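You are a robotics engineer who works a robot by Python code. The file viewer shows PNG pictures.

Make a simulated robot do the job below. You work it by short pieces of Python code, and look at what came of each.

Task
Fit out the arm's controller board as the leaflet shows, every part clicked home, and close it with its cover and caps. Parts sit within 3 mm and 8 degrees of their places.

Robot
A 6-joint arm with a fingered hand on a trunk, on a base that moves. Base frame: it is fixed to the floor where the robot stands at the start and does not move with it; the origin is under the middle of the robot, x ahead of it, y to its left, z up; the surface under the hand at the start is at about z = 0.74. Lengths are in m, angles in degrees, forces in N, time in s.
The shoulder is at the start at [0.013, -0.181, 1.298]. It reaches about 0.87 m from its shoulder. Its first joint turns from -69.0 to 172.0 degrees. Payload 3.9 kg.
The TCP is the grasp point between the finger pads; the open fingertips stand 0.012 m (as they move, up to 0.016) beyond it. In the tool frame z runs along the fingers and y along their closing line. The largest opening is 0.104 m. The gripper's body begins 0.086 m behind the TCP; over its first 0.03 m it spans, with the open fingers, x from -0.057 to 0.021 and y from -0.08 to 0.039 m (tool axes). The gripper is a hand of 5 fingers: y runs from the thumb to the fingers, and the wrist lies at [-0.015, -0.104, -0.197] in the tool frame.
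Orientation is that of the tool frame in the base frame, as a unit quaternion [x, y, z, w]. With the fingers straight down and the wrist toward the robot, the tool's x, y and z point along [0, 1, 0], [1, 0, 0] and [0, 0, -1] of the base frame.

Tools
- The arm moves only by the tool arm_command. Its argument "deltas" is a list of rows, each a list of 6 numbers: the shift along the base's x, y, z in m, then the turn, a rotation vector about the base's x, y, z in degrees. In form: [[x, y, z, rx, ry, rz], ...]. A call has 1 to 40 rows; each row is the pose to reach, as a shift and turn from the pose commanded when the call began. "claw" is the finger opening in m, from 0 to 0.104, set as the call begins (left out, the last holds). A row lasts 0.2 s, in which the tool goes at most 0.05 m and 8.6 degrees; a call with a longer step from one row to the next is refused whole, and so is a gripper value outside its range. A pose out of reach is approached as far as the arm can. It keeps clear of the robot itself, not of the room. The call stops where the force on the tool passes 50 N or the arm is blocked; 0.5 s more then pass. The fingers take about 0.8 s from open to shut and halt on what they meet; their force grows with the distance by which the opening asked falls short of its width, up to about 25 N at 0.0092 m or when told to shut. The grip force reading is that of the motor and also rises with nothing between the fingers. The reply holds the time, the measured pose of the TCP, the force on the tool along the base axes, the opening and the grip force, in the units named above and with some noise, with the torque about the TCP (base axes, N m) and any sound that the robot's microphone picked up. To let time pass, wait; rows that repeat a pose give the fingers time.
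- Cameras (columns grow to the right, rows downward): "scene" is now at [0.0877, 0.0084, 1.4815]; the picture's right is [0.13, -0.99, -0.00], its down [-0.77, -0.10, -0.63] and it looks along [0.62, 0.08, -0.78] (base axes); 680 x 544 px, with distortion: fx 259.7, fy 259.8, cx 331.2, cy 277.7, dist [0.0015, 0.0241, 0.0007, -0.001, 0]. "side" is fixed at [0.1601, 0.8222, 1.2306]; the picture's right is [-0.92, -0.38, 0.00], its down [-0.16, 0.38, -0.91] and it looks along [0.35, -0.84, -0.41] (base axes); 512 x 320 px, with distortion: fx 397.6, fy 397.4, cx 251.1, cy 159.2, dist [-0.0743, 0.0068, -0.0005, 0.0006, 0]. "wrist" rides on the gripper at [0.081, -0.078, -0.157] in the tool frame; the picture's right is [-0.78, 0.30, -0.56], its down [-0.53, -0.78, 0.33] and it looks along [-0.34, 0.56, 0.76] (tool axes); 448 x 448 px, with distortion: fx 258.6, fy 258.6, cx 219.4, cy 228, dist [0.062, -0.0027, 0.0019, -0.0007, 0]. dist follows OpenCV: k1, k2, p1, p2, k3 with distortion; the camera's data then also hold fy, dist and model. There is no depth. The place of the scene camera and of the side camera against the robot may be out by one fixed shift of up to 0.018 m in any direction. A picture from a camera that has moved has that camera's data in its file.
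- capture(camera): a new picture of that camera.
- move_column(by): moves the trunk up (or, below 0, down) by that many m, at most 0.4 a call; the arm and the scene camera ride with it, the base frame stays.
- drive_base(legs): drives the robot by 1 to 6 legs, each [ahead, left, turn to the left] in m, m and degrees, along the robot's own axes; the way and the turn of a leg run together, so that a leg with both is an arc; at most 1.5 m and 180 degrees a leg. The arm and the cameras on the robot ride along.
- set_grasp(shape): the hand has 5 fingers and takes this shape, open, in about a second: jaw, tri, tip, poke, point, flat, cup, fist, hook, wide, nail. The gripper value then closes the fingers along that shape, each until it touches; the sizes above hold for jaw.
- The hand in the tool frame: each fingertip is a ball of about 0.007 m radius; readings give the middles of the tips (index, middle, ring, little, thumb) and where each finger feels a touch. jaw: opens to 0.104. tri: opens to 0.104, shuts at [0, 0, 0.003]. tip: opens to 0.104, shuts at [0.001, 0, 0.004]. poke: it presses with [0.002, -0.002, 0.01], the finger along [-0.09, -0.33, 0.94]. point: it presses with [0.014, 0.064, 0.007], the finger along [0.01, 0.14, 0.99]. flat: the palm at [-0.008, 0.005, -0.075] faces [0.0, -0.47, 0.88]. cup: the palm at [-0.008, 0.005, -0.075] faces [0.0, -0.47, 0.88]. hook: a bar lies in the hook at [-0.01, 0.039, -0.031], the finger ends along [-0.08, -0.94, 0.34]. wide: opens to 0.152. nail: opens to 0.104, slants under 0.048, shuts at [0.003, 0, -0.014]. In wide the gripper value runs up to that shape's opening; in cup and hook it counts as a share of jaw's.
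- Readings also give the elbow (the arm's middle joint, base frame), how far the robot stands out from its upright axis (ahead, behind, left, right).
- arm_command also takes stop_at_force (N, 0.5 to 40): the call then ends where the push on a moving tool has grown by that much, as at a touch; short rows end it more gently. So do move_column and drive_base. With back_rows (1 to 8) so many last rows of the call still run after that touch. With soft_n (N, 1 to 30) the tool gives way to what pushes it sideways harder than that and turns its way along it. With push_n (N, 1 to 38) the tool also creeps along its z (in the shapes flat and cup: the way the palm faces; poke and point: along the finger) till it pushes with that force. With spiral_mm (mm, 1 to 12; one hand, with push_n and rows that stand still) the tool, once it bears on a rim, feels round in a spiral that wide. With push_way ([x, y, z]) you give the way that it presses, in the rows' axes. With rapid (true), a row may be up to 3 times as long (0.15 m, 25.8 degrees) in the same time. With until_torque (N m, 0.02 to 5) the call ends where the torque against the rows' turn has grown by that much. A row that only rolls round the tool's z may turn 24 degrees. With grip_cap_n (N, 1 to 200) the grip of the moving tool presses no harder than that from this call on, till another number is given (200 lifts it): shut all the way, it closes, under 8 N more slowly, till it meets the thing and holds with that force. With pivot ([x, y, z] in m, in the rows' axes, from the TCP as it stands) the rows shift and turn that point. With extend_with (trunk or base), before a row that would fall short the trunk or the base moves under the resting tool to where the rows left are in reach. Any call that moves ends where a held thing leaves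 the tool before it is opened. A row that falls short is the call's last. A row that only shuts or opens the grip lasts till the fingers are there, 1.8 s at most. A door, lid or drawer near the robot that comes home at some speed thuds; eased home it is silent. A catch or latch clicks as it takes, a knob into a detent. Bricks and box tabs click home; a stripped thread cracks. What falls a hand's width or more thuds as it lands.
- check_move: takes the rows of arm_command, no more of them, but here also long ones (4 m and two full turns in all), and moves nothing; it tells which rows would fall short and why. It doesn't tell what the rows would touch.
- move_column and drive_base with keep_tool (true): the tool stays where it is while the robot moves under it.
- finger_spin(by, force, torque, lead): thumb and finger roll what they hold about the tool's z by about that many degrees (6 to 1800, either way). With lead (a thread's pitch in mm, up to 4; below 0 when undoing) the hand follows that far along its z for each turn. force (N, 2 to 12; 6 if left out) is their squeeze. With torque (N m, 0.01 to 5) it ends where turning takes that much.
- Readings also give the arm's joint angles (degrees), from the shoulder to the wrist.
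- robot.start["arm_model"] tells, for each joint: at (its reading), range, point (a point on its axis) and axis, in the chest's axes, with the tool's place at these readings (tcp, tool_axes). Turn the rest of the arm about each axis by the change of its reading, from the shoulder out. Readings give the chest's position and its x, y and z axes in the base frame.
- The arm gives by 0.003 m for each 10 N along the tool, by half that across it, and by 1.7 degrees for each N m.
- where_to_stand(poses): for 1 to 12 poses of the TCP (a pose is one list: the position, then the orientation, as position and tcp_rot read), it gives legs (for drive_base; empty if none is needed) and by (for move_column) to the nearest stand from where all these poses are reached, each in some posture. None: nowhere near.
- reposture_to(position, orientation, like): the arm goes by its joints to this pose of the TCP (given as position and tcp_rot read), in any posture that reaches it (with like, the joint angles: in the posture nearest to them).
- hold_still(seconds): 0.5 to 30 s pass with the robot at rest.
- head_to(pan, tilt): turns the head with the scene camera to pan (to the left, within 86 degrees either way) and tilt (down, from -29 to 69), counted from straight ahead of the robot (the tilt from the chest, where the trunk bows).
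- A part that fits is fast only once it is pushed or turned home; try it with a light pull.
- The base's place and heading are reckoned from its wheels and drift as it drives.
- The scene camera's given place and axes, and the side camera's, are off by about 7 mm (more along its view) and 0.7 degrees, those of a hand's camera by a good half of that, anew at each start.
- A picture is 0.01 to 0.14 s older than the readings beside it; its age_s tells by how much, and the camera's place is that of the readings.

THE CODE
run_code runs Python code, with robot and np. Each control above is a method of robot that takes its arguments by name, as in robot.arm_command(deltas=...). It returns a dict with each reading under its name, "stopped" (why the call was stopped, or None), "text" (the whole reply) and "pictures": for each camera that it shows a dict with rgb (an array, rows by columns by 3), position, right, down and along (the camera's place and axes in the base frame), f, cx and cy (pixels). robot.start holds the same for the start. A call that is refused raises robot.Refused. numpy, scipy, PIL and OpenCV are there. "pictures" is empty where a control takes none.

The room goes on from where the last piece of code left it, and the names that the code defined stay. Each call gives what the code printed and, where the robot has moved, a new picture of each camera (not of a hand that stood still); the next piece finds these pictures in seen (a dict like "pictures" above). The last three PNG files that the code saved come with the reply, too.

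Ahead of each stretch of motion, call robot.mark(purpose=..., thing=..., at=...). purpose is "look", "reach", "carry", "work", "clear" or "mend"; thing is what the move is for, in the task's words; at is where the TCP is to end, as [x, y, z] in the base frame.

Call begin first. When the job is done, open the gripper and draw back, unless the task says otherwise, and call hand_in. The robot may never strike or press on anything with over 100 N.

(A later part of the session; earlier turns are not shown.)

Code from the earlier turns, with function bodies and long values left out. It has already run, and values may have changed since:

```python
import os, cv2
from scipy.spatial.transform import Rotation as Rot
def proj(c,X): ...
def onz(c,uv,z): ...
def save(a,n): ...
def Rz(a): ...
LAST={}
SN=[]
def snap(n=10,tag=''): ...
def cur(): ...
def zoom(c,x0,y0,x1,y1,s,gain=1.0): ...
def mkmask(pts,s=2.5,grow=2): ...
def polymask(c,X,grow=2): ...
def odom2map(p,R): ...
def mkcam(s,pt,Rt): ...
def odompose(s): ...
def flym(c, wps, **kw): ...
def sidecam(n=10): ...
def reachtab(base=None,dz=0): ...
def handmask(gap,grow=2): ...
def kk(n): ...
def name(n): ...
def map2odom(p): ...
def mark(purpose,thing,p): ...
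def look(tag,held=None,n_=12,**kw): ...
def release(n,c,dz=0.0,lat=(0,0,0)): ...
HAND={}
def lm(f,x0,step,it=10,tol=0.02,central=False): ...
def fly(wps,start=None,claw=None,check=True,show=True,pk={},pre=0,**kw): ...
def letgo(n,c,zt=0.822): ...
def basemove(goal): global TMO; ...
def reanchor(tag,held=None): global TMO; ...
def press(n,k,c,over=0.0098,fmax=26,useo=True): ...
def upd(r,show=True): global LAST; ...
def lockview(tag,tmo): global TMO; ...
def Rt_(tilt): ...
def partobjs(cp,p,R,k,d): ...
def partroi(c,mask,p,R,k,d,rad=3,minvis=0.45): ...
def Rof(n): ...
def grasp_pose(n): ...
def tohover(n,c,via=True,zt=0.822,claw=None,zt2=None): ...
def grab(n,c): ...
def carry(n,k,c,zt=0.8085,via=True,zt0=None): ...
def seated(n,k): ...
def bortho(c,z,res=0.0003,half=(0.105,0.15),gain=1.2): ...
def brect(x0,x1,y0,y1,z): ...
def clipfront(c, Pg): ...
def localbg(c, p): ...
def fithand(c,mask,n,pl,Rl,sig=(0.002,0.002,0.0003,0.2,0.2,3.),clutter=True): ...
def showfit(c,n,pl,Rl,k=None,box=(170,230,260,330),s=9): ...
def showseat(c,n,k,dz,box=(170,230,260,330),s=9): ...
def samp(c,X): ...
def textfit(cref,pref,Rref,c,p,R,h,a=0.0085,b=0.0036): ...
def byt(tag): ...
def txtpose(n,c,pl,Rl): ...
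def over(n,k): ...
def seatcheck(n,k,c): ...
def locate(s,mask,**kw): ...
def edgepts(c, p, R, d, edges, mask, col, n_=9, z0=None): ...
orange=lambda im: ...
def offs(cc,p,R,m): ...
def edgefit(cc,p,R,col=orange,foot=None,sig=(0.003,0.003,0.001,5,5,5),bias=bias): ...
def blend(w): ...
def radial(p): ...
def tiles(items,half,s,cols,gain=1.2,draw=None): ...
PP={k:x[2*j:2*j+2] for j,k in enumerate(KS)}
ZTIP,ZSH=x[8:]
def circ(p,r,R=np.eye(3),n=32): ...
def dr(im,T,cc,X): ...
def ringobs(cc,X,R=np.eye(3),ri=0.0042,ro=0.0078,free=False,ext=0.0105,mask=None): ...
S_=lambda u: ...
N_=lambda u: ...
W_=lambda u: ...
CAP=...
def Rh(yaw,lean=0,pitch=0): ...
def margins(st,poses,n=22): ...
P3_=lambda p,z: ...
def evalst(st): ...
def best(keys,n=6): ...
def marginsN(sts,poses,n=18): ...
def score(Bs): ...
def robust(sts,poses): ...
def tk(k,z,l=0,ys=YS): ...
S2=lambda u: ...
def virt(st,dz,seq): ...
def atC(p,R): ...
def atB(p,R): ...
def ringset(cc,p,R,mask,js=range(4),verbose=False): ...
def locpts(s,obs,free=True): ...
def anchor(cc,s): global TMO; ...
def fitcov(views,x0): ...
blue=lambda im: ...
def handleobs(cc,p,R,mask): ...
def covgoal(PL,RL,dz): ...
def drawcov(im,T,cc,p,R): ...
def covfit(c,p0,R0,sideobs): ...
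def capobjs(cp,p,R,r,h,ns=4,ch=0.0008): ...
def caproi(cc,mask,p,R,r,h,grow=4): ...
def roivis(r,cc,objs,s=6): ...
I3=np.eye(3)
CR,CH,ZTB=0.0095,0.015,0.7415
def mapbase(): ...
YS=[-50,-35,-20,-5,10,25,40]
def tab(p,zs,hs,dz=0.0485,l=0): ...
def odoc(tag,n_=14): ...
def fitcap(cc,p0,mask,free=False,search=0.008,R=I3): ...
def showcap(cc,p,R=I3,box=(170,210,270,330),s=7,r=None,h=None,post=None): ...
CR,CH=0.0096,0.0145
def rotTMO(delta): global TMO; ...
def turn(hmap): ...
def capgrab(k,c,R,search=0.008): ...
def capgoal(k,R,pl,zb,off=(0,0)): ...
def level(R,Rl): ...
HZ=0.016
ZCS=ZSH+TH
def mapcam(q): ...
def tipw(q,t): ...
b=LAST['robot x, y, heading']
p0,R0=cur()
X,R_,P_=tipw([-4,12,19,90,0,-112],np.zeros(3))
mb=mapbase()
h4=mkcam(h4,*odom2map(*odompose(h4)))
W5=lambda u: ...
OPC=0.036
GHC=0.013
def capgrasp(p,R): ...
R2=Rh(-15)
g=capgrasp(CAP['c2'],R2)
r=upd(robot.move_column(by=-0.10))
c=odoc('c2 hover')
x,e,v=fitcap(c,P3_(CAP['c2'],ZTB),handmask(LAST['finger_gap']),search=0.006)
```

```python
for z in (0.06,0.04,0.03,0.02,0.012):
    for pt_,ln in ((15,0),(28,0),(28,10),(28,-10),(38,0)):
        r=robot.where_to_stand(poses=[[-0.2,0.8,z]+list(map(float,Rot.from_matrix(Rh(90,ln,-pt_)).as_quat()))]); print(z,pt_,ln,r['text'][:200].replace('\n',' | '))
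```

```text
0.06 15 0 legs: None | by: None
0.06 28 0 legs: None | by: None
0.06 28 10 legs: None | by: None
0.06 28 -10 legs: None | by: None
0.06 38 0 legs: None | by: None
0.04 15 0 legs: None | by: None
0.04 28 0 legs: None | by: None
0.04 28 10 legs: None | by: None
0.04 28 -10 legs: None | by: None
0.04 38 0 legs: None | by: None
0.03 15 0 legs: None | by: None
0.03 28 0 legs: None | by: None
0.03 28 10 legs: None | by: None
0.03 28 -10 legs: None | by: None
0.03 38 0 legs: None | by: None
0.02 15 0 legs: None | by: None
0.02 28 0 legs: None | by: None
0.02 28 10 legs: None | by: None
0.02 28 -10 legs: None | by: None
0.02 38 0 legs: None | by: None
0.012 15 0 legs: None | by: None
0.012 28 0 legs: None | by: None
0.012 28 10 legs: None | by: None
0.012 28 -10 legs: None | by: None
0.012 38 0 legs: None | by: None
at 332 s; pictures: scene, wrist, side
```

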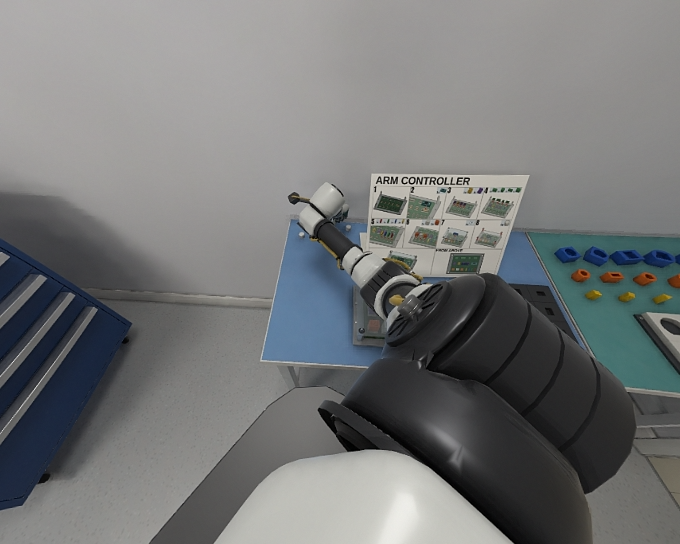

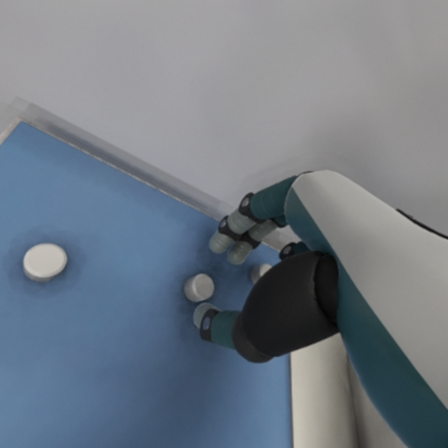

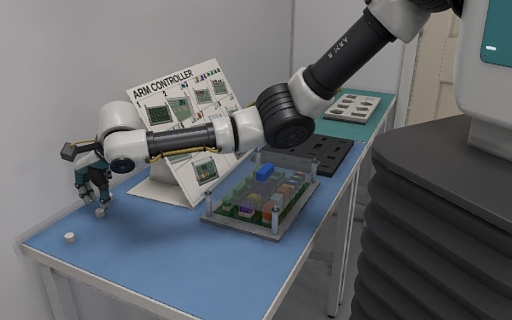

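```python
def capdown(k,c,R,search=0.006):
    x,e,v=fitcap(c,P3_(CAP[k],ZTB),handmask(LAST['finger_gap']),search=search); print(' cap at',np.round(x[:2],4),'vs map',np.round((x[:2]-CAP[k])*1000,1),round(e,1))
    if e>8: raise RuntimeError('bad fit')
    g=capgrasp(x,R); mark('reach','cap',g); dl=np.linalg.norm((g-c['pt'])[:2])
    w=([(P3_(g,c['pt'][2]-0.006),R)] if dl>0.003 else [])+[(g,R)]
    r=flym(c,w,pk=dict(v0=0.005,acc=0.001,v1=0.003,vmax=0.005,rnd=0.003),stop_at_force=3.5)
    if r['stopped'] or abs(r['force'][2])>3: raise RuntimeError('touched')
    c1=odoc(k+' at'); x1,e,v=fitcap(c1,P3_(x,ZTB),handmask(LAST['finger_gap']),search=0); pl=c1['Rt'].T@(P3_(x1,ZTB)+[0,0,GHC-0.0035]-c1['pt']); print(' cap between tips',np.round(pl*1000,1),round(e,1),r['fingertips'])
    if abs(pl[0])>0.0025 or abs(pl[1])>0.004 or pl[2]>0.0055: raise RuntimeError('off centre')
    return c1,x1
c1,x1=capdown('c2',c,R2)
r=upd(robot.arm_command(deltas=[[0.]*6],claw=0.0,grip_cap_n=8)); print(r['fingertips'])
c=odoc('c2 closed'); save(np.hstack([showcap(c1,P3_(x1,ZTB)),showcap(c,P3_(x1,ZTB))]),'a.png')
```

```text
cap at [0.78   0.2185] vs map [-2.  -0.8] 5.2
t 333.1 [0.7816, 0.2241, 0.7529] F [0.1, -0.5, 0.1] gap 0.0352 0.1
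 cap between tips [0.4 1.5 1.8] 7.4 [[0.0078, 0.0256, 0.0034], [-0.009, 0.0247, 0.0047], [-0.0253, -0.0068, -0.0542], [-0.0359, -0.0077, -0.0615], [-0.0004, -0.026, 0.0024]]
t 334.4 [0.7816, 0.2241, 0.7527] F [-0.4, 0.0, 0.0] gap 0.0102 5.3 mean force: [-0.11, 0.1, 0.22] touch: [[0.0062, 0.0056, 0.0041], [-0.0055, 0.0062, 0.0034], -, -, [0.0004, -0.0114, 0.0033]]
[[0.0089, 0.0104, 0.0058], [-0.0085, 0.0093, 0.0037], [-0.0249, -0.0073, -0.0554], [-0.0372, -0.0082, -0.0617], [-0.0004, -0.0167, 0.0039]]
at 334 s; pictures: scene, wrist, side, a.png
```

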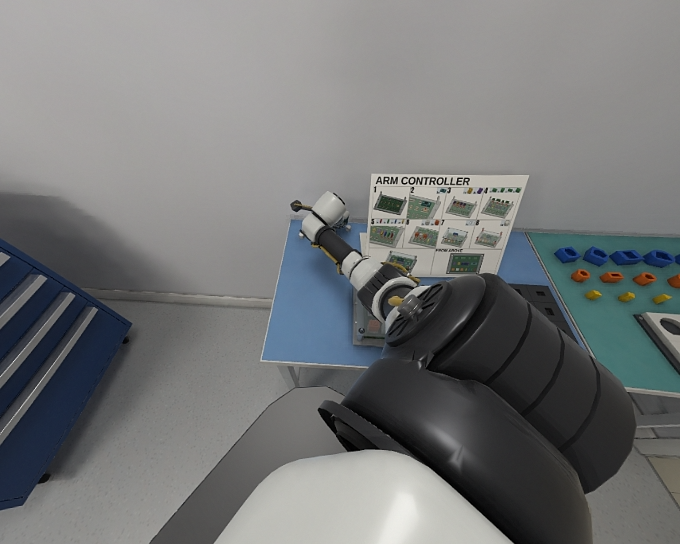

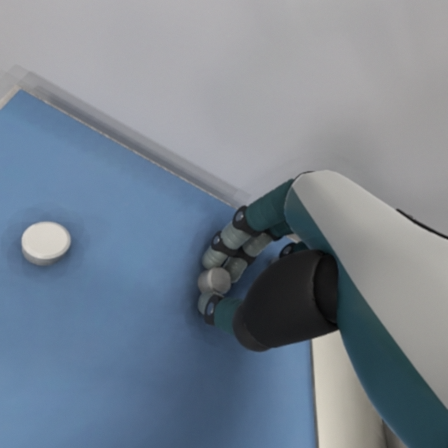

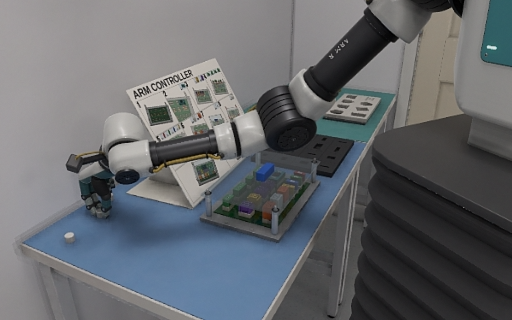

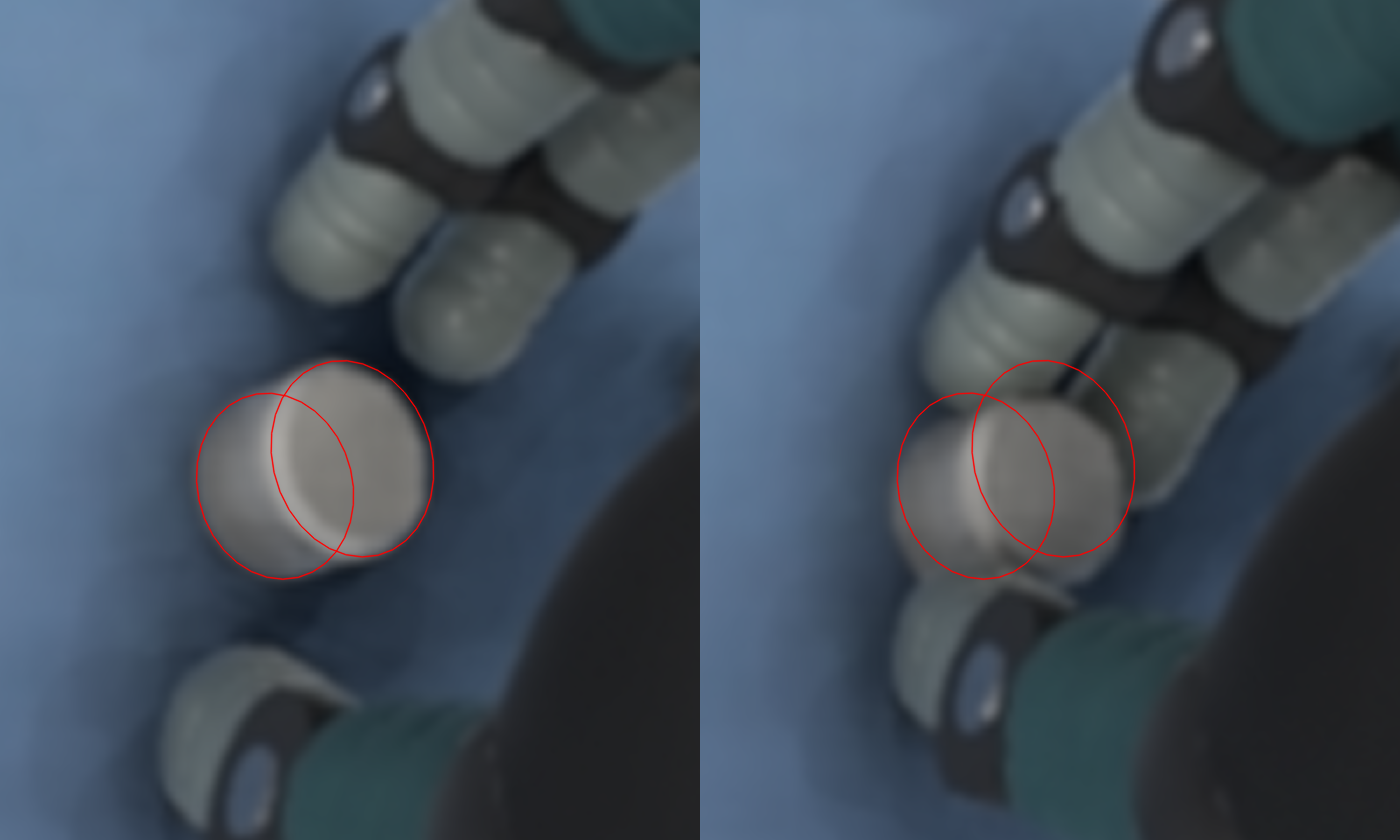

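```python
def ball(cc,X,r): return circ(X,r,np.array([cc['right'],cc['down'],cc['along']]).T,16)
def trimask(cc,tips=None):
    # thumb and palm only; the two fingers lie behind the cap
    t=np.array(cc['tips'] if tips is None else tips)[4]; W=lambda v:cc['pt']+cc['Rt']@np.array(v)
    m=polymask(cc,np.vstack([ball(cc,W(t),0.0085),ball(cc,W(t+[0.001,-0.003,-0.013]),0.0095),ball(cc,W(t+[0.001,-0.012,-0.035]),0.011)]),1)
    return m|mkmask([(590,800),(640,670),(740,620),(845,630),(845,838),(640,885),(590,860)],grow=1)
def fitheld(cc,pl,Rl,sig=(0.002,0.002,1e-6,1e-6,1e-6),extra=[]):
    p0=cc['pt']+cc['Rt']@pl; R0=cc['Rt']@Rl; piv=p0+R0@[0,0,0.009]; sig=np.array(sig); fr=np.where(sig>1e-5)[0]; tips=np.array(cc['tips']); W=lambda v:cc['pt']+cc['Rt']@np.array(v)
    def hull(X): uv=np.float32(proj(cc,X)); return X[cv2.convexHull(uv,returnPoints=False).ravel()]
    bg=list(extra)+[dict(faces=[hull(np.vstack([ball(cc,W(tips[i]),0.0072),ball(cc,W(tips[i]+[0,0.010,-0.010]),0.008)]))]) for i in (1,0)]
    def pose(y):
        x=np.zeros(5); x[fr]=y; Q=Rot.from_rotvec(np.radians([x[3],x[4],0])).as_matrix(); return piv+x[:3]+Q@(p0-piv),Q@R0
    y=np.zeros(len(fr)); mk=trimask(cc)
    for rd in range(2):
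        r=caproi(cc,mk,*pose(y),CR,CH,grow=3); ob=lambda y:bg+capobjs(cc['position'],*pose(y),CR,CH,ns=5,ch=0.0012)
        y,e=lm(lambda y:np.r_[r.solve(cc,ob(y)),y/sig[fr]*15],y,np.array([1.5e-4]*3+[0.6]*2)[fr],central=True)
    P_,R_=pose(y); print(' held fit',np.round(y*np.array([1e3]*3+[1]*2)[fr],2),round(e,2))
    return cc['Rt'].T@(P_-cc['pt']),cc['Rt'].T@R_,e,roivis(r,cc,ob(y),8)
pl0=c['Rt'].T@(P3_(x1,ZTB)-c['pt'])+[0,-0.0035,0]
o=fitheld(c,pl0,c['Rt'].T); print(np.round(o[0]*1000,2)); o2=fitheld(c,o[0],o[1],(0.002,0.002,1e-6,4,4)); print(np.round(o2[0]*1000,2))
HAND.update(n='c2',pl=o[0],Rl=o[1],ref=c); save(o[3],'b.png'); save(showcap(c,c['pt']+c['Rt']@o[0]),'a.png')
```

```text
held fit [ 0.19 -1.22] 5.79
[-0.76 -1.55 11.07]
 held fit [-0.03  0.1   0.68  1.23] 5.75
[-0.62 -1.81 11.07]
at 334 s; pictures: b.png, a.png
```

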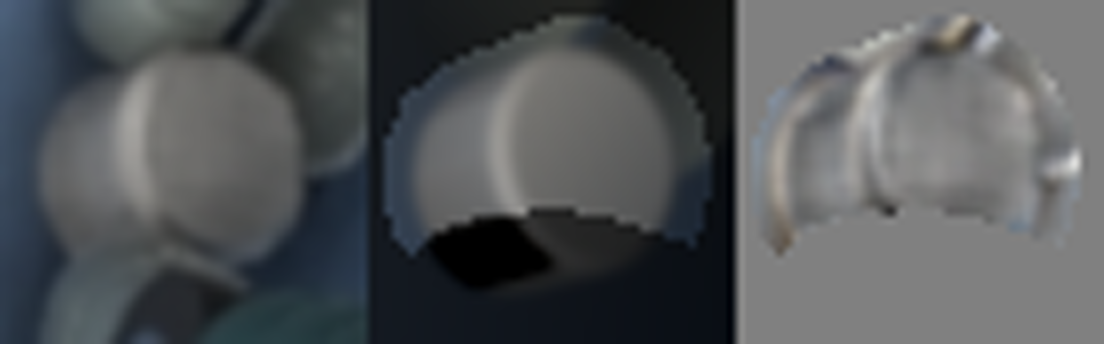

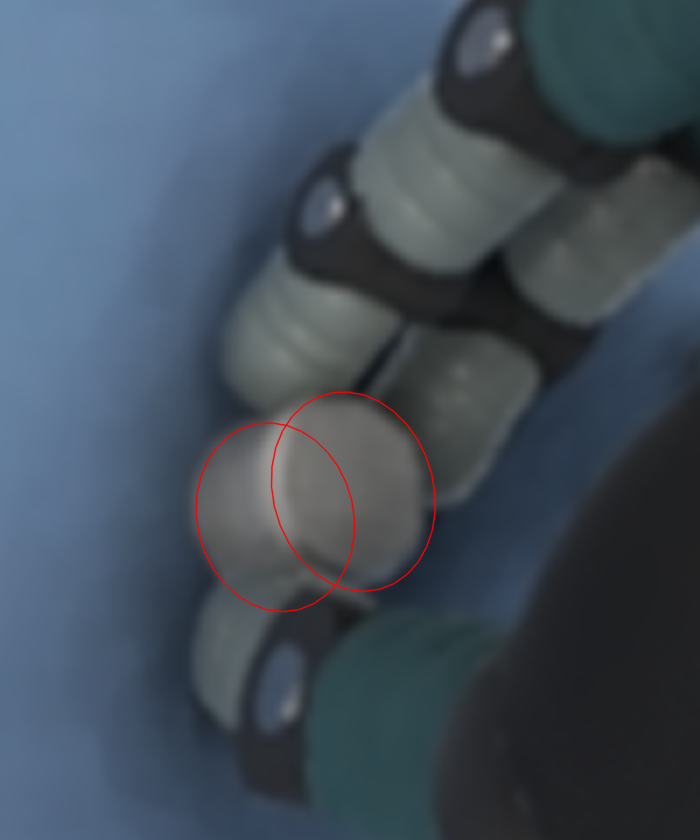

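```python
RN=level(Rh(-15),HAND['Rl']); mark('carry','cap',capgoal('NL',RN,HAND['pl'],ZCS))
r=upd(robot.arm_command(deltas=[[0,0,0.004,0,0,0],[0,0,0.009,0,0,0]]+[[0,0,0.012,0,0,0]]*8)); print(r['fingertips'])
c=odoc('c2 lifted'); o=fitheld(c,HAND['pl'],HAND['Rl']); print(np.round(o[0]*1000,2))
save(np.hstack([showcap(HAND['ref'],HAND['ref']['pt']+HAND['ref']['Rt']@HAND['pl']),showcap(c,c['pt']+c['Rt']@HAND['pl'])]),'a.png')
```

```text
t 336.6 [0.7821, 0.2242, 0.7646] F [-0.4, 0.3, 0.1] gap 0.0106 5.4 mean force: [0.02, -0.12, 0.13] touch: [[0.0063, 0.0063, 0.0041], [-0.0054, 0.0058, 0.0041], -, -, [0.0003, -0.0108, 0.0028]]
[[0.0089, 0.0116, 0.0045], [-0.0085, 0.0093, 0.0037], [-0.0245, -0.0036, -0.066], [-0.0372, -0.006, -0.072], [-0.0006, -0.0158, 0.0032]]
 held fit [ 0.98 -0.03] 5.61
[-0.54 -0.6  11.07]
at 337 s; pictures: scene, wrist, side, a.png
```

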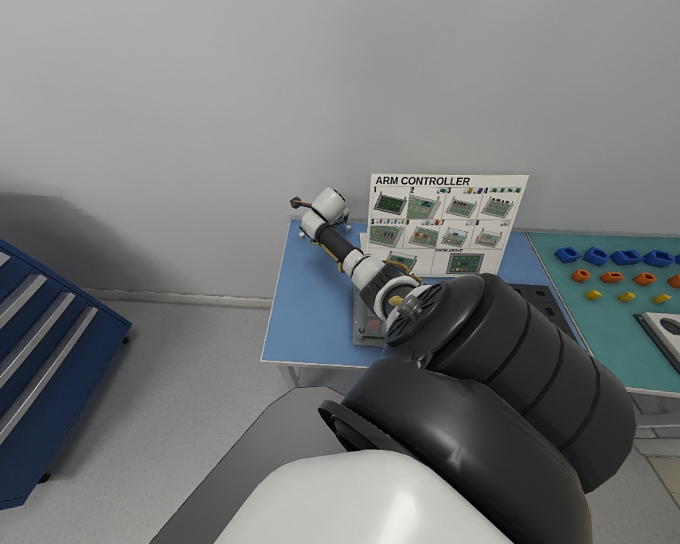

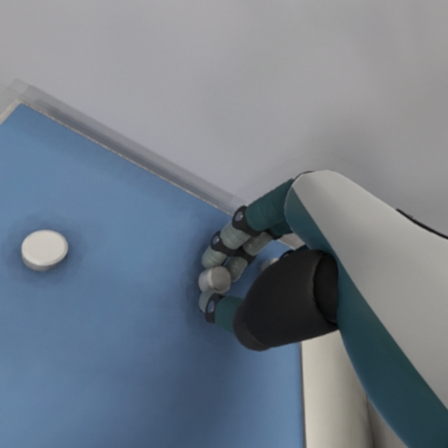

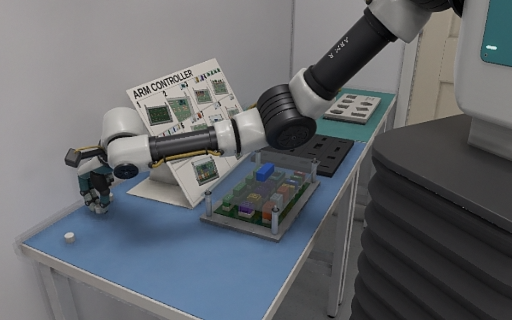

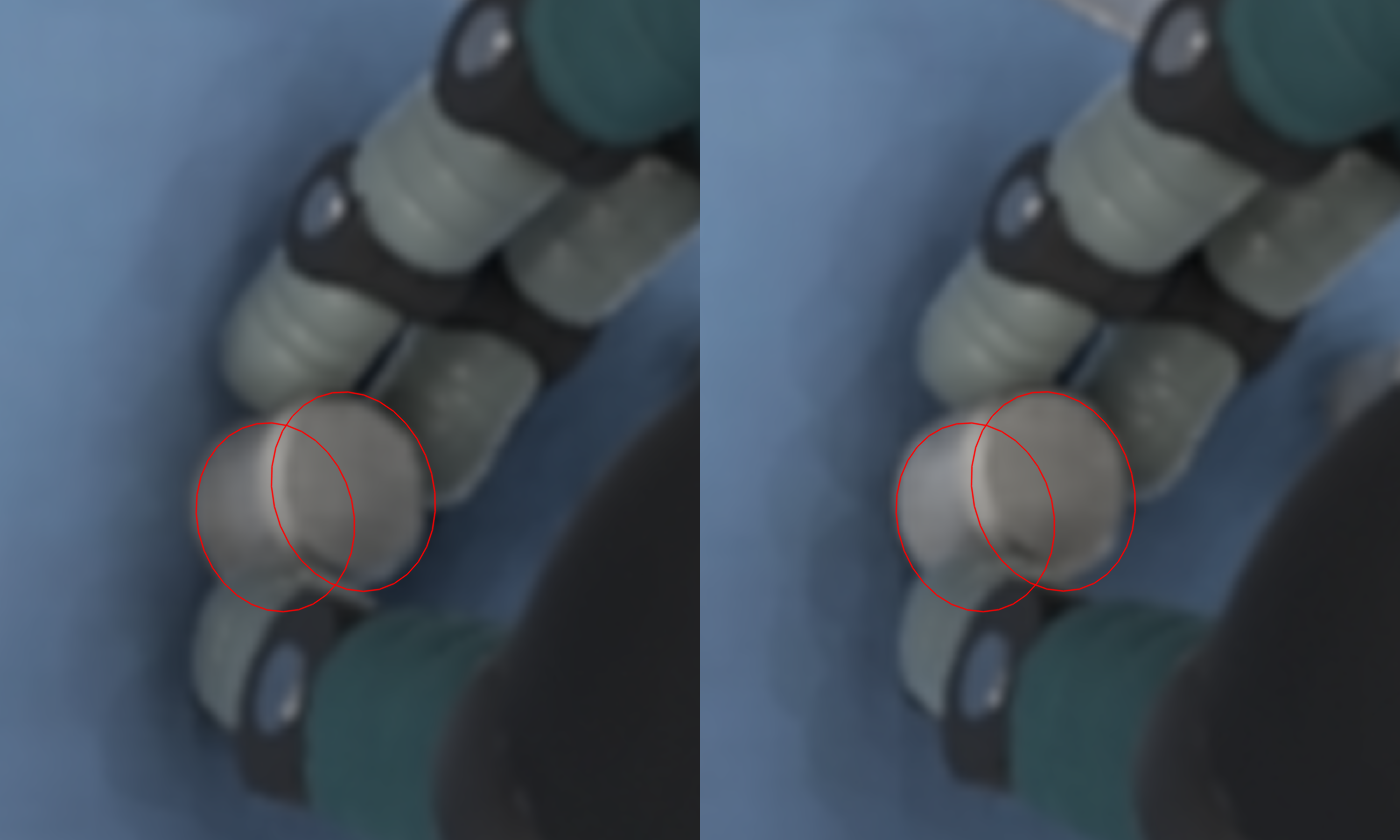

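```python
HAND['pl']=o[0]
r=upd(robot.move_column(by=0.10)); print(r['fingertips'],r['trunk travel left (down, up)'])
c=odoc('c2 up'); o=fitheld(c,HAND['pl'],HAND['Rl']); print(np.round(o[0]*1000,2)); save(showcap(c,c['pt']+c['Rt']@HAND['pl']),'a.png')
```

```text
t 338.4 [0.782, 0.2259, 0.8631] F [-1.3, -0.4, -0.4] gap 0.0106 5.2 touch: [[0.0053, 0.0067, 0.0035], [-0.005, 0.0054, 0.0032], -, -, [0.0008, -0.0111, 0.0031]]
[[0.0089, 0.0116, 0.0045], [-0.0085, 0.0093, 0.0037], [-0.0245, -0.0036, -0.066], [-0.0372, -0.006, -0.072], [-0.0006, -0.0158, 0.0032]] [-0.449, 0.008]
 held fit [0.03 0.11] 5.84
[-0.43 -0.6  11.07]
at 338 s; pictures: scene, wrist, side, a.png
```

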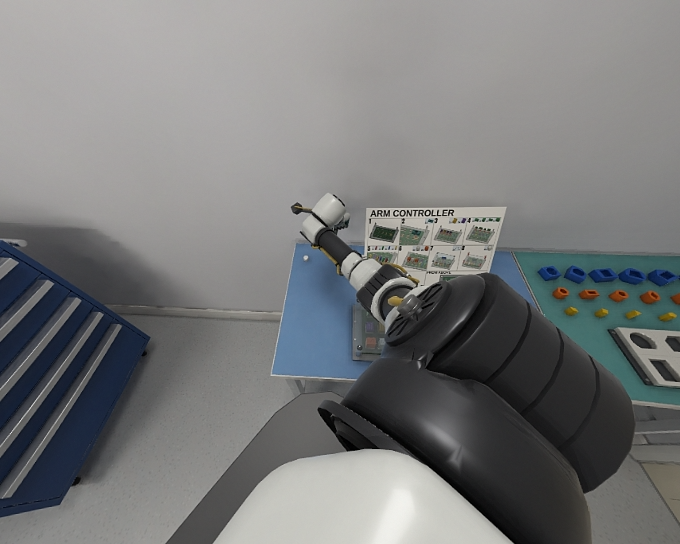

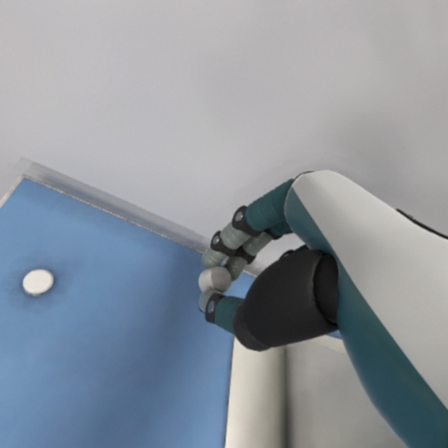

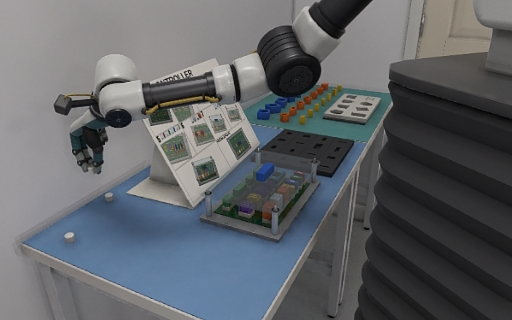

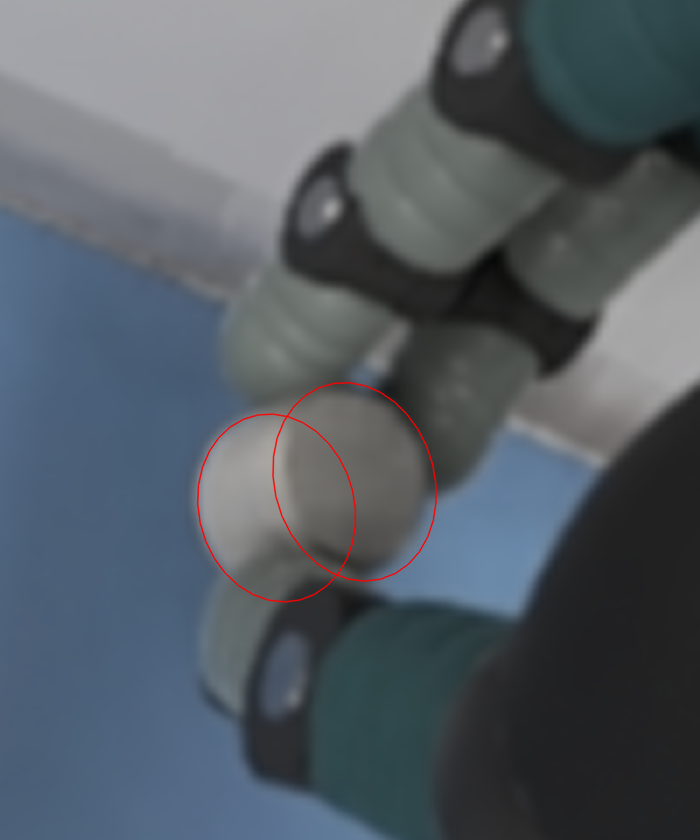

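```python
HAND['pl']=o[0]; gh=capgoal('NL',RN,HAND['pl'],ZTIP+HZ); p=c['pt']
flym(c,[([0.60,0.215,0.858],RN),(gh+[0,0,0.008],RN),(gh,RN)],pk=dict(v0=0.006,v1=0.004))
def caplook(tag):
    s=snap(16,tag); cc=locate(s,handmask(0.02,5),free=True,scene=False); return s,cc
s,c=caplook('NL over'); print(LAST['fingertips'])
o=fitheld(c,HAND['pl'],HAND['Rl']); print(np.round(o[0]*1000,2),'cap-pin',np.round((c['pt']+c['Rt']@o[0]-P3_(PP['NL'],ZTIP))*1000,2)); save(o[3],'b.png')
save(showcap(c,c['pt']+c['Rt']@HAND['pl'],c['Rt']@HAND['Rl'],box=(150,230,260,340),s=9,post=PP['NL']),'a.png')
```

```text
t 342.1 [0.3918, 0.1605, 0.8471] F [-0.2, -0.4, -0.2] gap 0.0085 7.4 touch: [[0.0061, 0.007, 0.0046], [-0.0056, 0.007, 0.0045], -, -, [0.0006, -0.01, 0.0034]]
 loc NL over tcp [0.3906 0.1589 0.8475] rot [ 0.16  0.34 -9.34] corr [ 1.4  0.2 -0.3] [-0.11  0.11 -0.  ] nL 67 eL 0.06 nS 0 eS None
[[0.009, 0.0104, 0.0045], [-0.0085, 0.0093, 0.0037], [-0.0245, -0.0036, -0.066], [-0.0372, -0.006, -0.072], [-0.001, -0.0154, 0.0035]]
 held fit [-0.25 -0.09] 6.41
[-0.58 -0.82 11.07] cap-pin [ 0.45 -0.97 18.36]
at 342 s; pictures: scene, wrist, side, b.png, a.png
```

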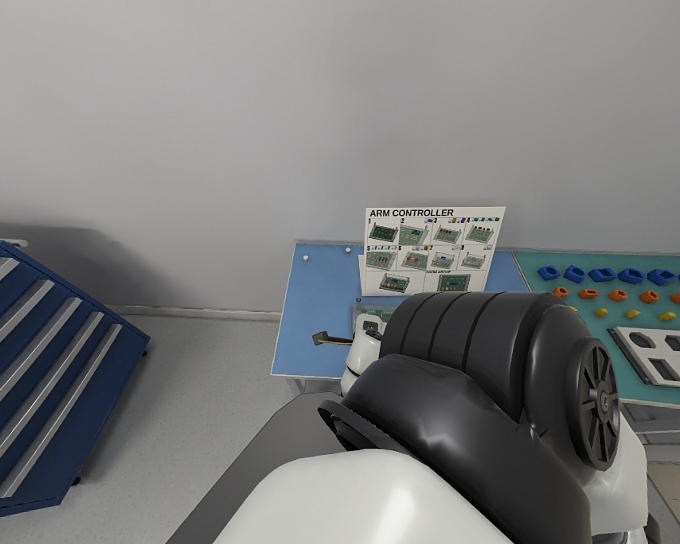

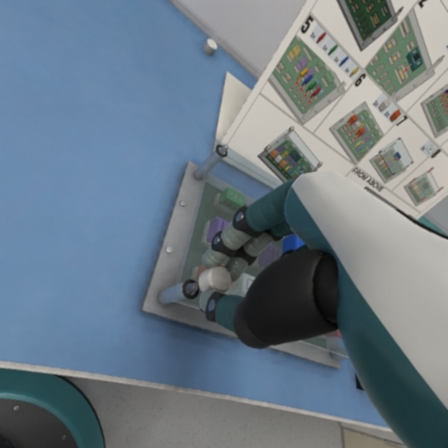

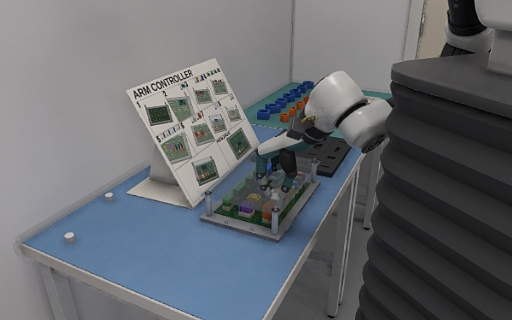

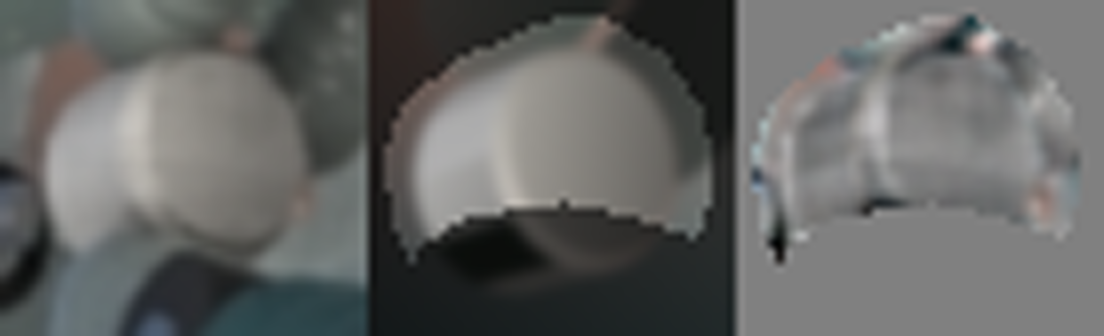

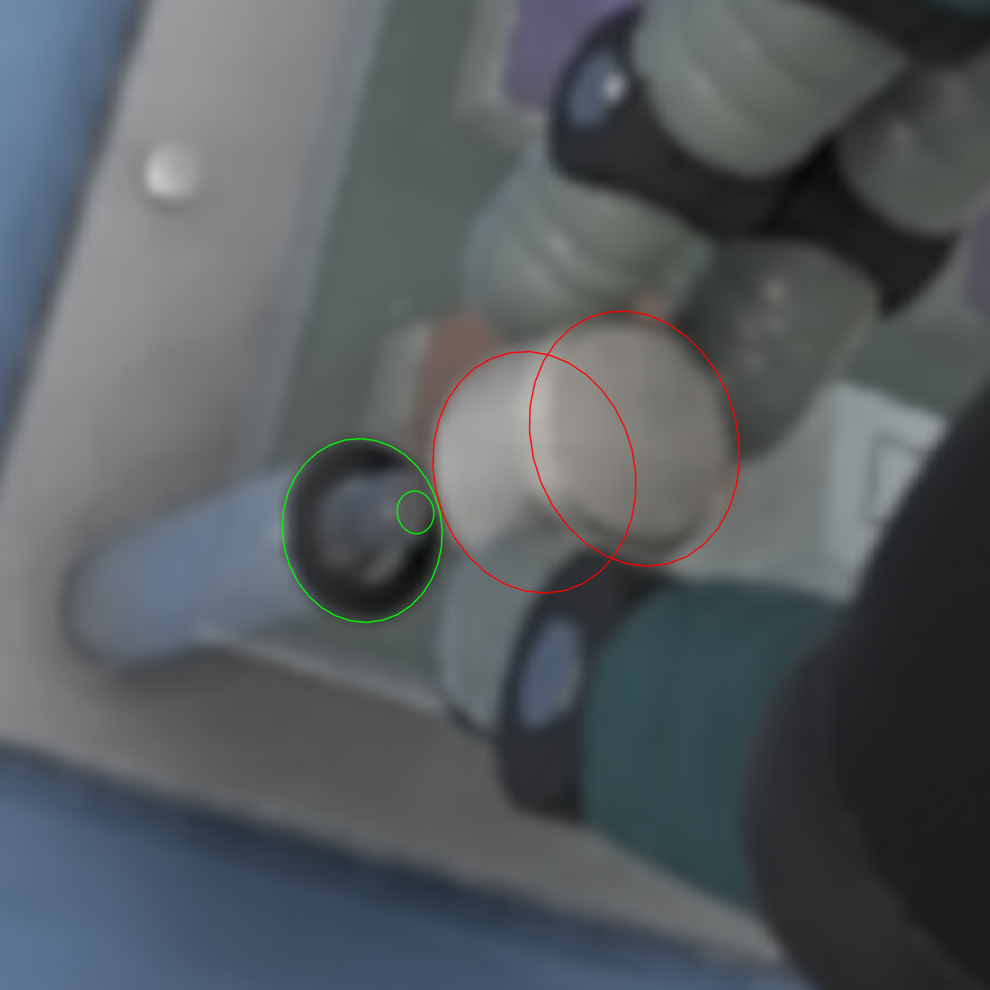

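```python
import inspect
pl=o[0] if isinstance(o,tuple) else HAND['pl']; print(pl)
pl=np.array([-0.0005,-0.0007,0.01107]); HAND['pl']=pl
g=capgoal('NL',RN,pl,ZTIP+0.0025); mark('carry','cap',capgoal('NL',RN,pl,ZCS))
r=flym(c,[(g,RN)],pk=dict(v0=0.005,acc=0.001,v1=0.003,vmax=0.005,rnd=0.003),stop_at_force=3)
s,c=caplook('NL above'); anchor(c,s)
o=fitheld(c,pl,HAND['Rl']); pb=c['pt']+c['Rt']@o[0]; print('pl',o[0]*1000,'cap bottom',pb,'off',(pb[:2]-PP['NL'])*1000,(pb[2]-ZTIP)*1000)
save(showcap(c,pb,c['Rt']@o[1],post=PP['NL']),'a.png')
```

```text
[-0.0006 -0.0008  0.0111]
t 343.4 [0.393, 0.1624, 0.8313] F [0.0, -1.2, 0.4] gap 0.0082 8.1 touch: [[0.0059, 0.0068, 0.0041], [-0.006, 0.007, 0.0045], -, -, [-0.0014, -0.0103, 0.0031]]
 loc NL above tcp [0.3903 0.1597 0.8314] rot [ 0.24 -0.17 -9.36] corr [ 0.3 -0.2 -0.3] [-0.05  0.12  0.01] nL 66 eL 0.05 nS 0 eS None
 TMO [-0.0045  0.0021 -0.6375]
 held fit [ 0.02 -0.14] 7.19
pl [-0.6264 -0.6424 11.0695] cap bottom [0.3895 0.1593 0.8203] off [ 0.3928 -0.2165] 2.280855368033907
at 343 s; pictures: scene, wrist, side, a.png
```

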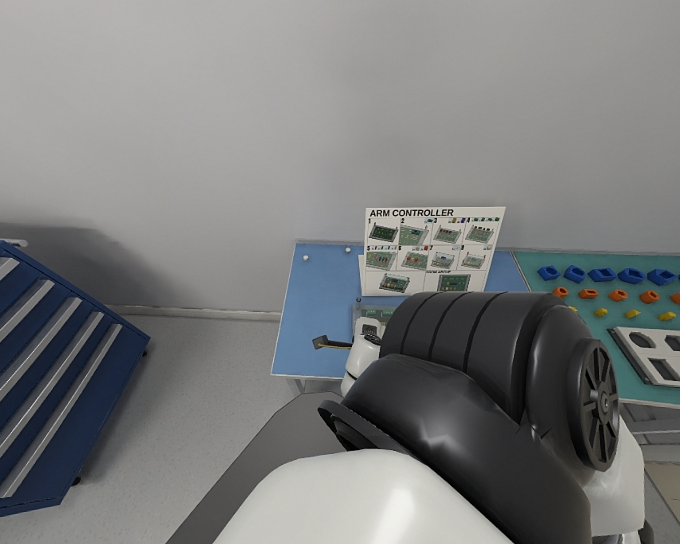

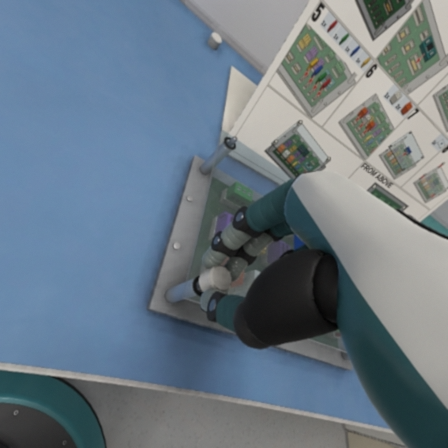

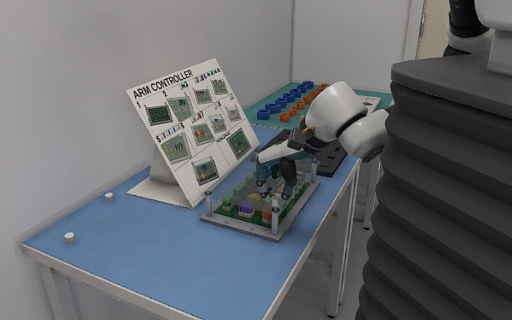

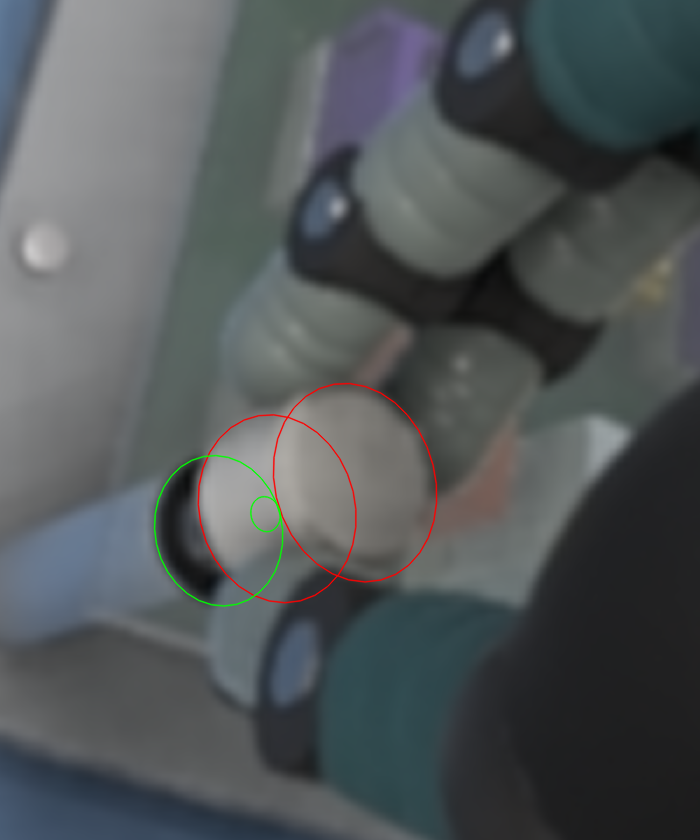

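```python
pl=np.array([-0.0006,-0.00065,0.01107]); HAND['pl']=pl
g=capgoal('NL',RN,pl,ZCS-0.002); mark('work','cap',capgoal('NL',RN,pl,ZCS))
r=flym(c,[(P3_(g,c['pt'][2]-0.002),RN),(g,RN)],pk=dict(v0=0.002,acc=0.001,v1=0.002,vmax=0.0025,rnd=0.001),stop_at_force=7)
print(r['stopped'],r['fingertips'])
s,c=caplook('NL on'); 
o=fitheld(c,pl,HAND['Rl'],sig=(0.0005,0.0005,0.003,1e-6,1e-6)); pb=c['pt']+c['Rt']@o[0]; print('pl',o[0]*1000,'cap bottom',pb,'off',(pb[:2]-PP['NL'])*1000,(pb[2]-ZCS)*1000)
save(showcap(c,pb,c['Rt']@o[1],post=PP['NL']),'a.png')
```

```text
t 345.0 [0.393, 0.162, 0.8191] F [0.6, -1.6, 4.0] gap 0.0101 7.7 touch: [[0.0047, 0.0074, 0.004], [-0.006, 0.0075, 0.0036], -, -, [0.0004, -0.0104, 0.0029]]
None [[0.009, 0.0104, 0.0045], [-0.0089, 0.0103, 0.004], [-0.0245, -0.0036, -0.066], [-0.0372, -0.006, -0.072], [0.0006, -0.0145, 0.0025]]
 loc NL on tcp [0.3903 0.1601 0.8192] rot [ 0.21 -0.29 -9.33] corr [ 0.3  0.8 -0.2] [-0.12  0.1   0.02] nL 61 eL 0.05 nS 0 eS None
 held fit [-0.32  0.41  1.87] 5.46
pl [-0.2777 -1.0598  9.1962] cap bottom [0.3893 0.1602 0.81  ] off [0.1633 0.6603] 1.4213984412475567
at 345 s; pictures: scene, wrist, side, a.png
```

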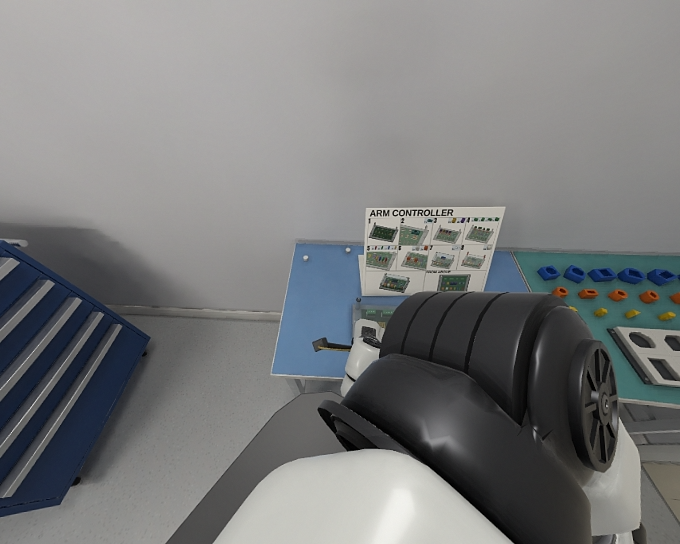

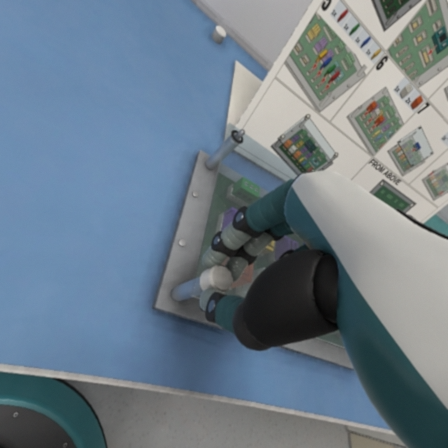

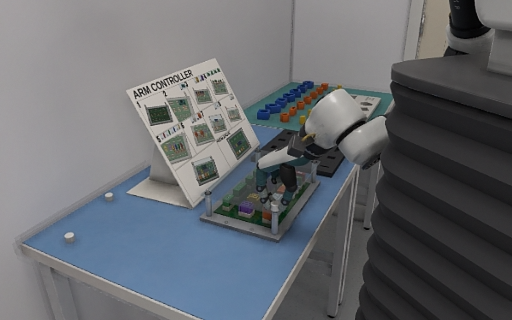

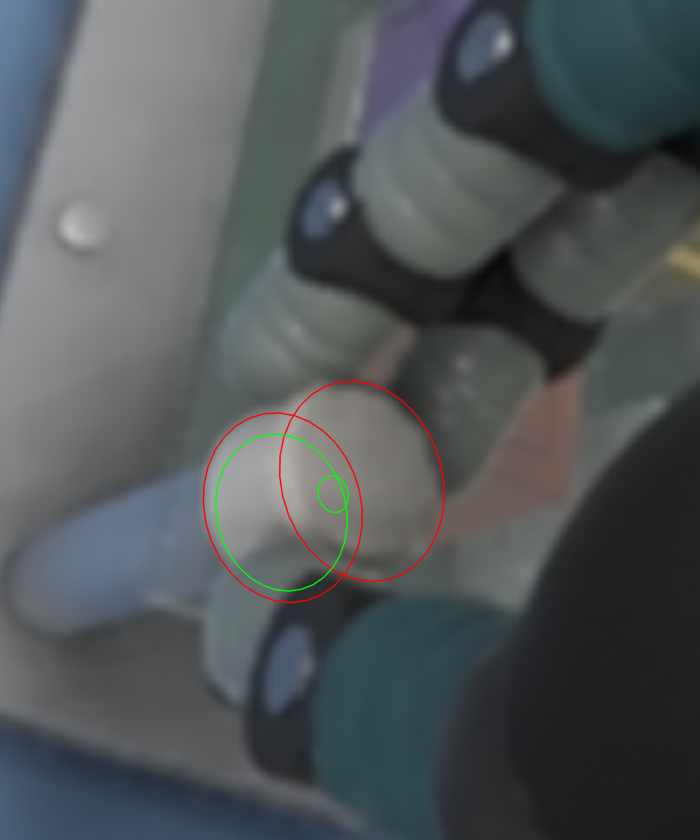

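```python
mark('work','cap',P3_(PP['NL'],ZCS+CH+0.011))
up=P3_(PP['NL'],ZCS+0.0015+CH+0.0115+0.003)
r=flym(c,[(c['pt']+[0,0,0.002],RN),(up,RN)],claw=0.02,pk=dict(v0=0.002,acc=0.003,v1=0.004,vmax=0.009,rnd=0.001))
r=upd(robot.arm_command(deltas=[[0.]*6],claw=0.0,grip_cap_n=200)); print(r['fingertips'])
s,c=caplook('NL shut'); anchor(c,s)
tp=np.array(r['fingertips'])[[0,1,4]]; W=c['pt']+tp@c['Rt'].T; print((W-P3_(PP['NL'],ZCS+CH))*1000)
save(showcap(c,P3_(PP['NL'],ZCS+0.0014),I3,post=PP['NL'],box=(160,210,280,340),s=6),'a.png')
```

```text
t 346.4 [0.3901, 0.1606, 0.8377] F [0.6, -0.7, -0.9] gap 0.0206 0.1
t 347.7 [0.3902, 0.1607, 0.8377] F [-0.4, 0.6, -0.6] gap 0.0 25.0 mean force: [0.22, -0.02, -0.09]
[[0.0084, 0.0038, 0.0024], [-0.0095, 0.0031, 0.0037], [-0.0247, -0.0072, -0.0564], [-0.0368, -0.0095, -0.0618], [-0.0004, -0.0055, 0.0021]]
 loc NL shut tcp [0.3889 0.1596 0.8374] rot [ 0.29  0.23 -8.82] corr [ 1.2  0.9 -0.1] [-0.18  0.08  0.01] nL 62 eL 0.05 nS 0 eS None
 TMO [-0.0033  0.0029 -0.6319]
[[ 5.5459  7.2876 11.9345]
 [ 0.3454 -9.8489 10.5614]
 [-5.6731  1.1184 12.2423]]
at 348 s; pictures: scene, wrist, side, a.png
```

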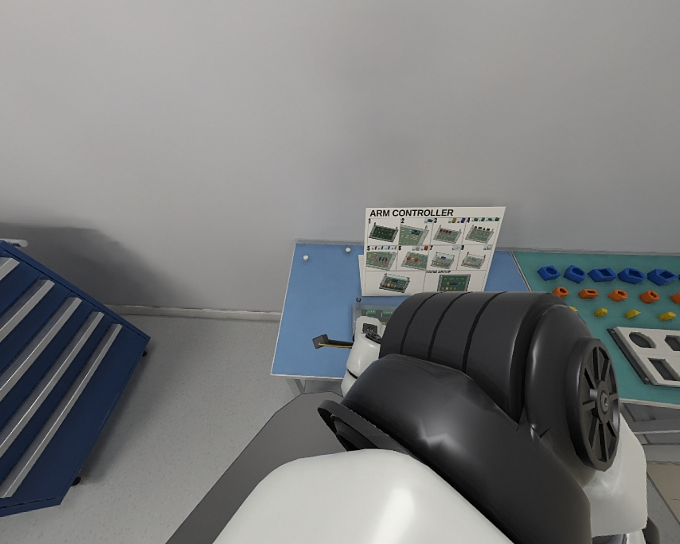

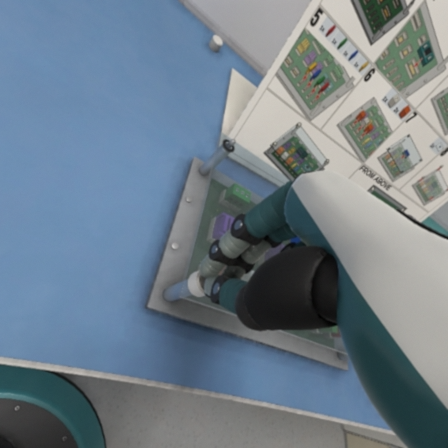

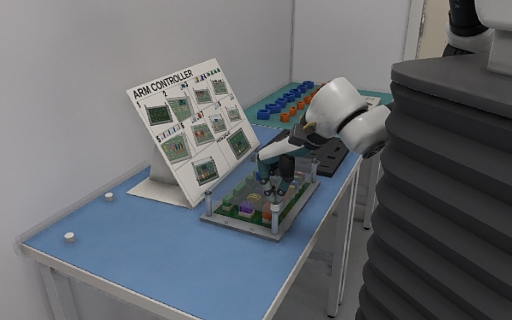

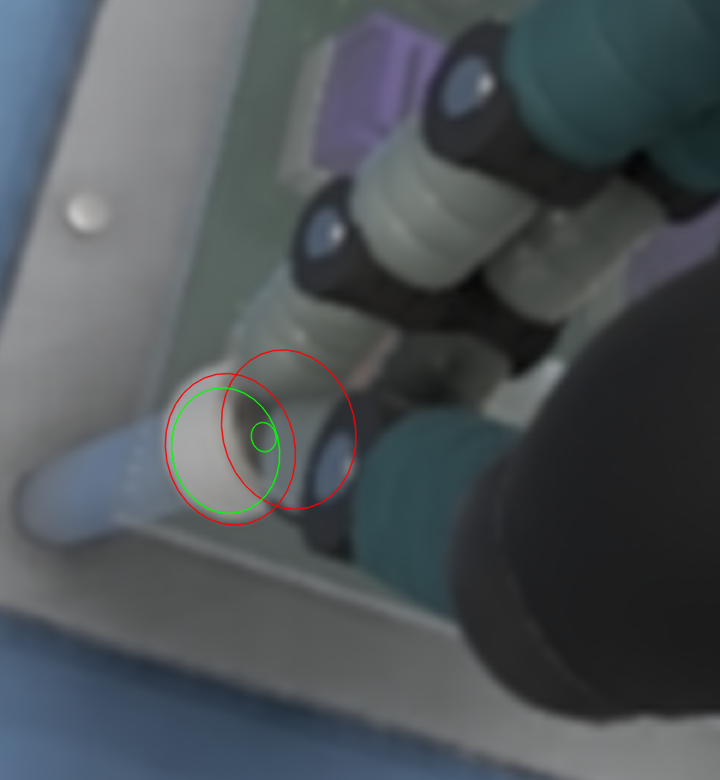

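```python
mark('work','cap',P3_(PP['NL'],ZCS+CH+0.009))
g=c['pt']+np.array([0,0,-0.016])+RN@[0.0005,-0.0005,0]
r=flym(c,[(g,RN)],pk=dict(v0=0.003,acc=0.001,v1=0.002,vmax=0.003,rnd=0.001),stop_at_force=18)
print(r['stopped'],r['fingertips'])
s,c=caplook('NL pressed')
tp=np.array(r['fingertips'])[[0,1,4]]; W=c['pt']+tp@c['Rt'].T; print((W-P3_(PP['NL'],ZCS+CH))*1000)
save(showcap(c,P3_(PP['NL'],ZCS),I3,post=PP['NL'],box=(160,210,280,340),s=6),'a.png')
```

```text
t 349.5 [0.393, 0.1649, 0.8323] F [0.4, -0.5, 1.6] gap 0.0 23.8 heard: snap stopped in row 6: the force on the tool changed by as much as was asked; the commanded pose now lies on the row's line, as far along as the tool got
stopped in row 6: the force on the tool changed by as much as was asked; the commanded pose now lies on the row's line, as far along as the tool got [[0.0097, 0.0016, 0.0035], [-0.0086, 0.0001, 0.0028], [-0.0255, -0.0036, -0.0666], [-0.0372, -0.0062, -0.0707], [0.0003, 0.0011, 0.0003]]
 loc NL pressed tcp [0.3913 0.1628 0.8319] rot [ 0.89 -0.48 -9.13] corr [0.2 0.  0.2] [-0.1   0.03 -0.01] nL 60 eL 0.05 nS 0 eS None
[[ 6.2931 12.3229  5.4949]
 [ 0.125  -4.9814  5.8801]
 [ 3.3589  3.3227  8.5342]]
at 349 s; pictures: scene, wrist, side, a.png
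```

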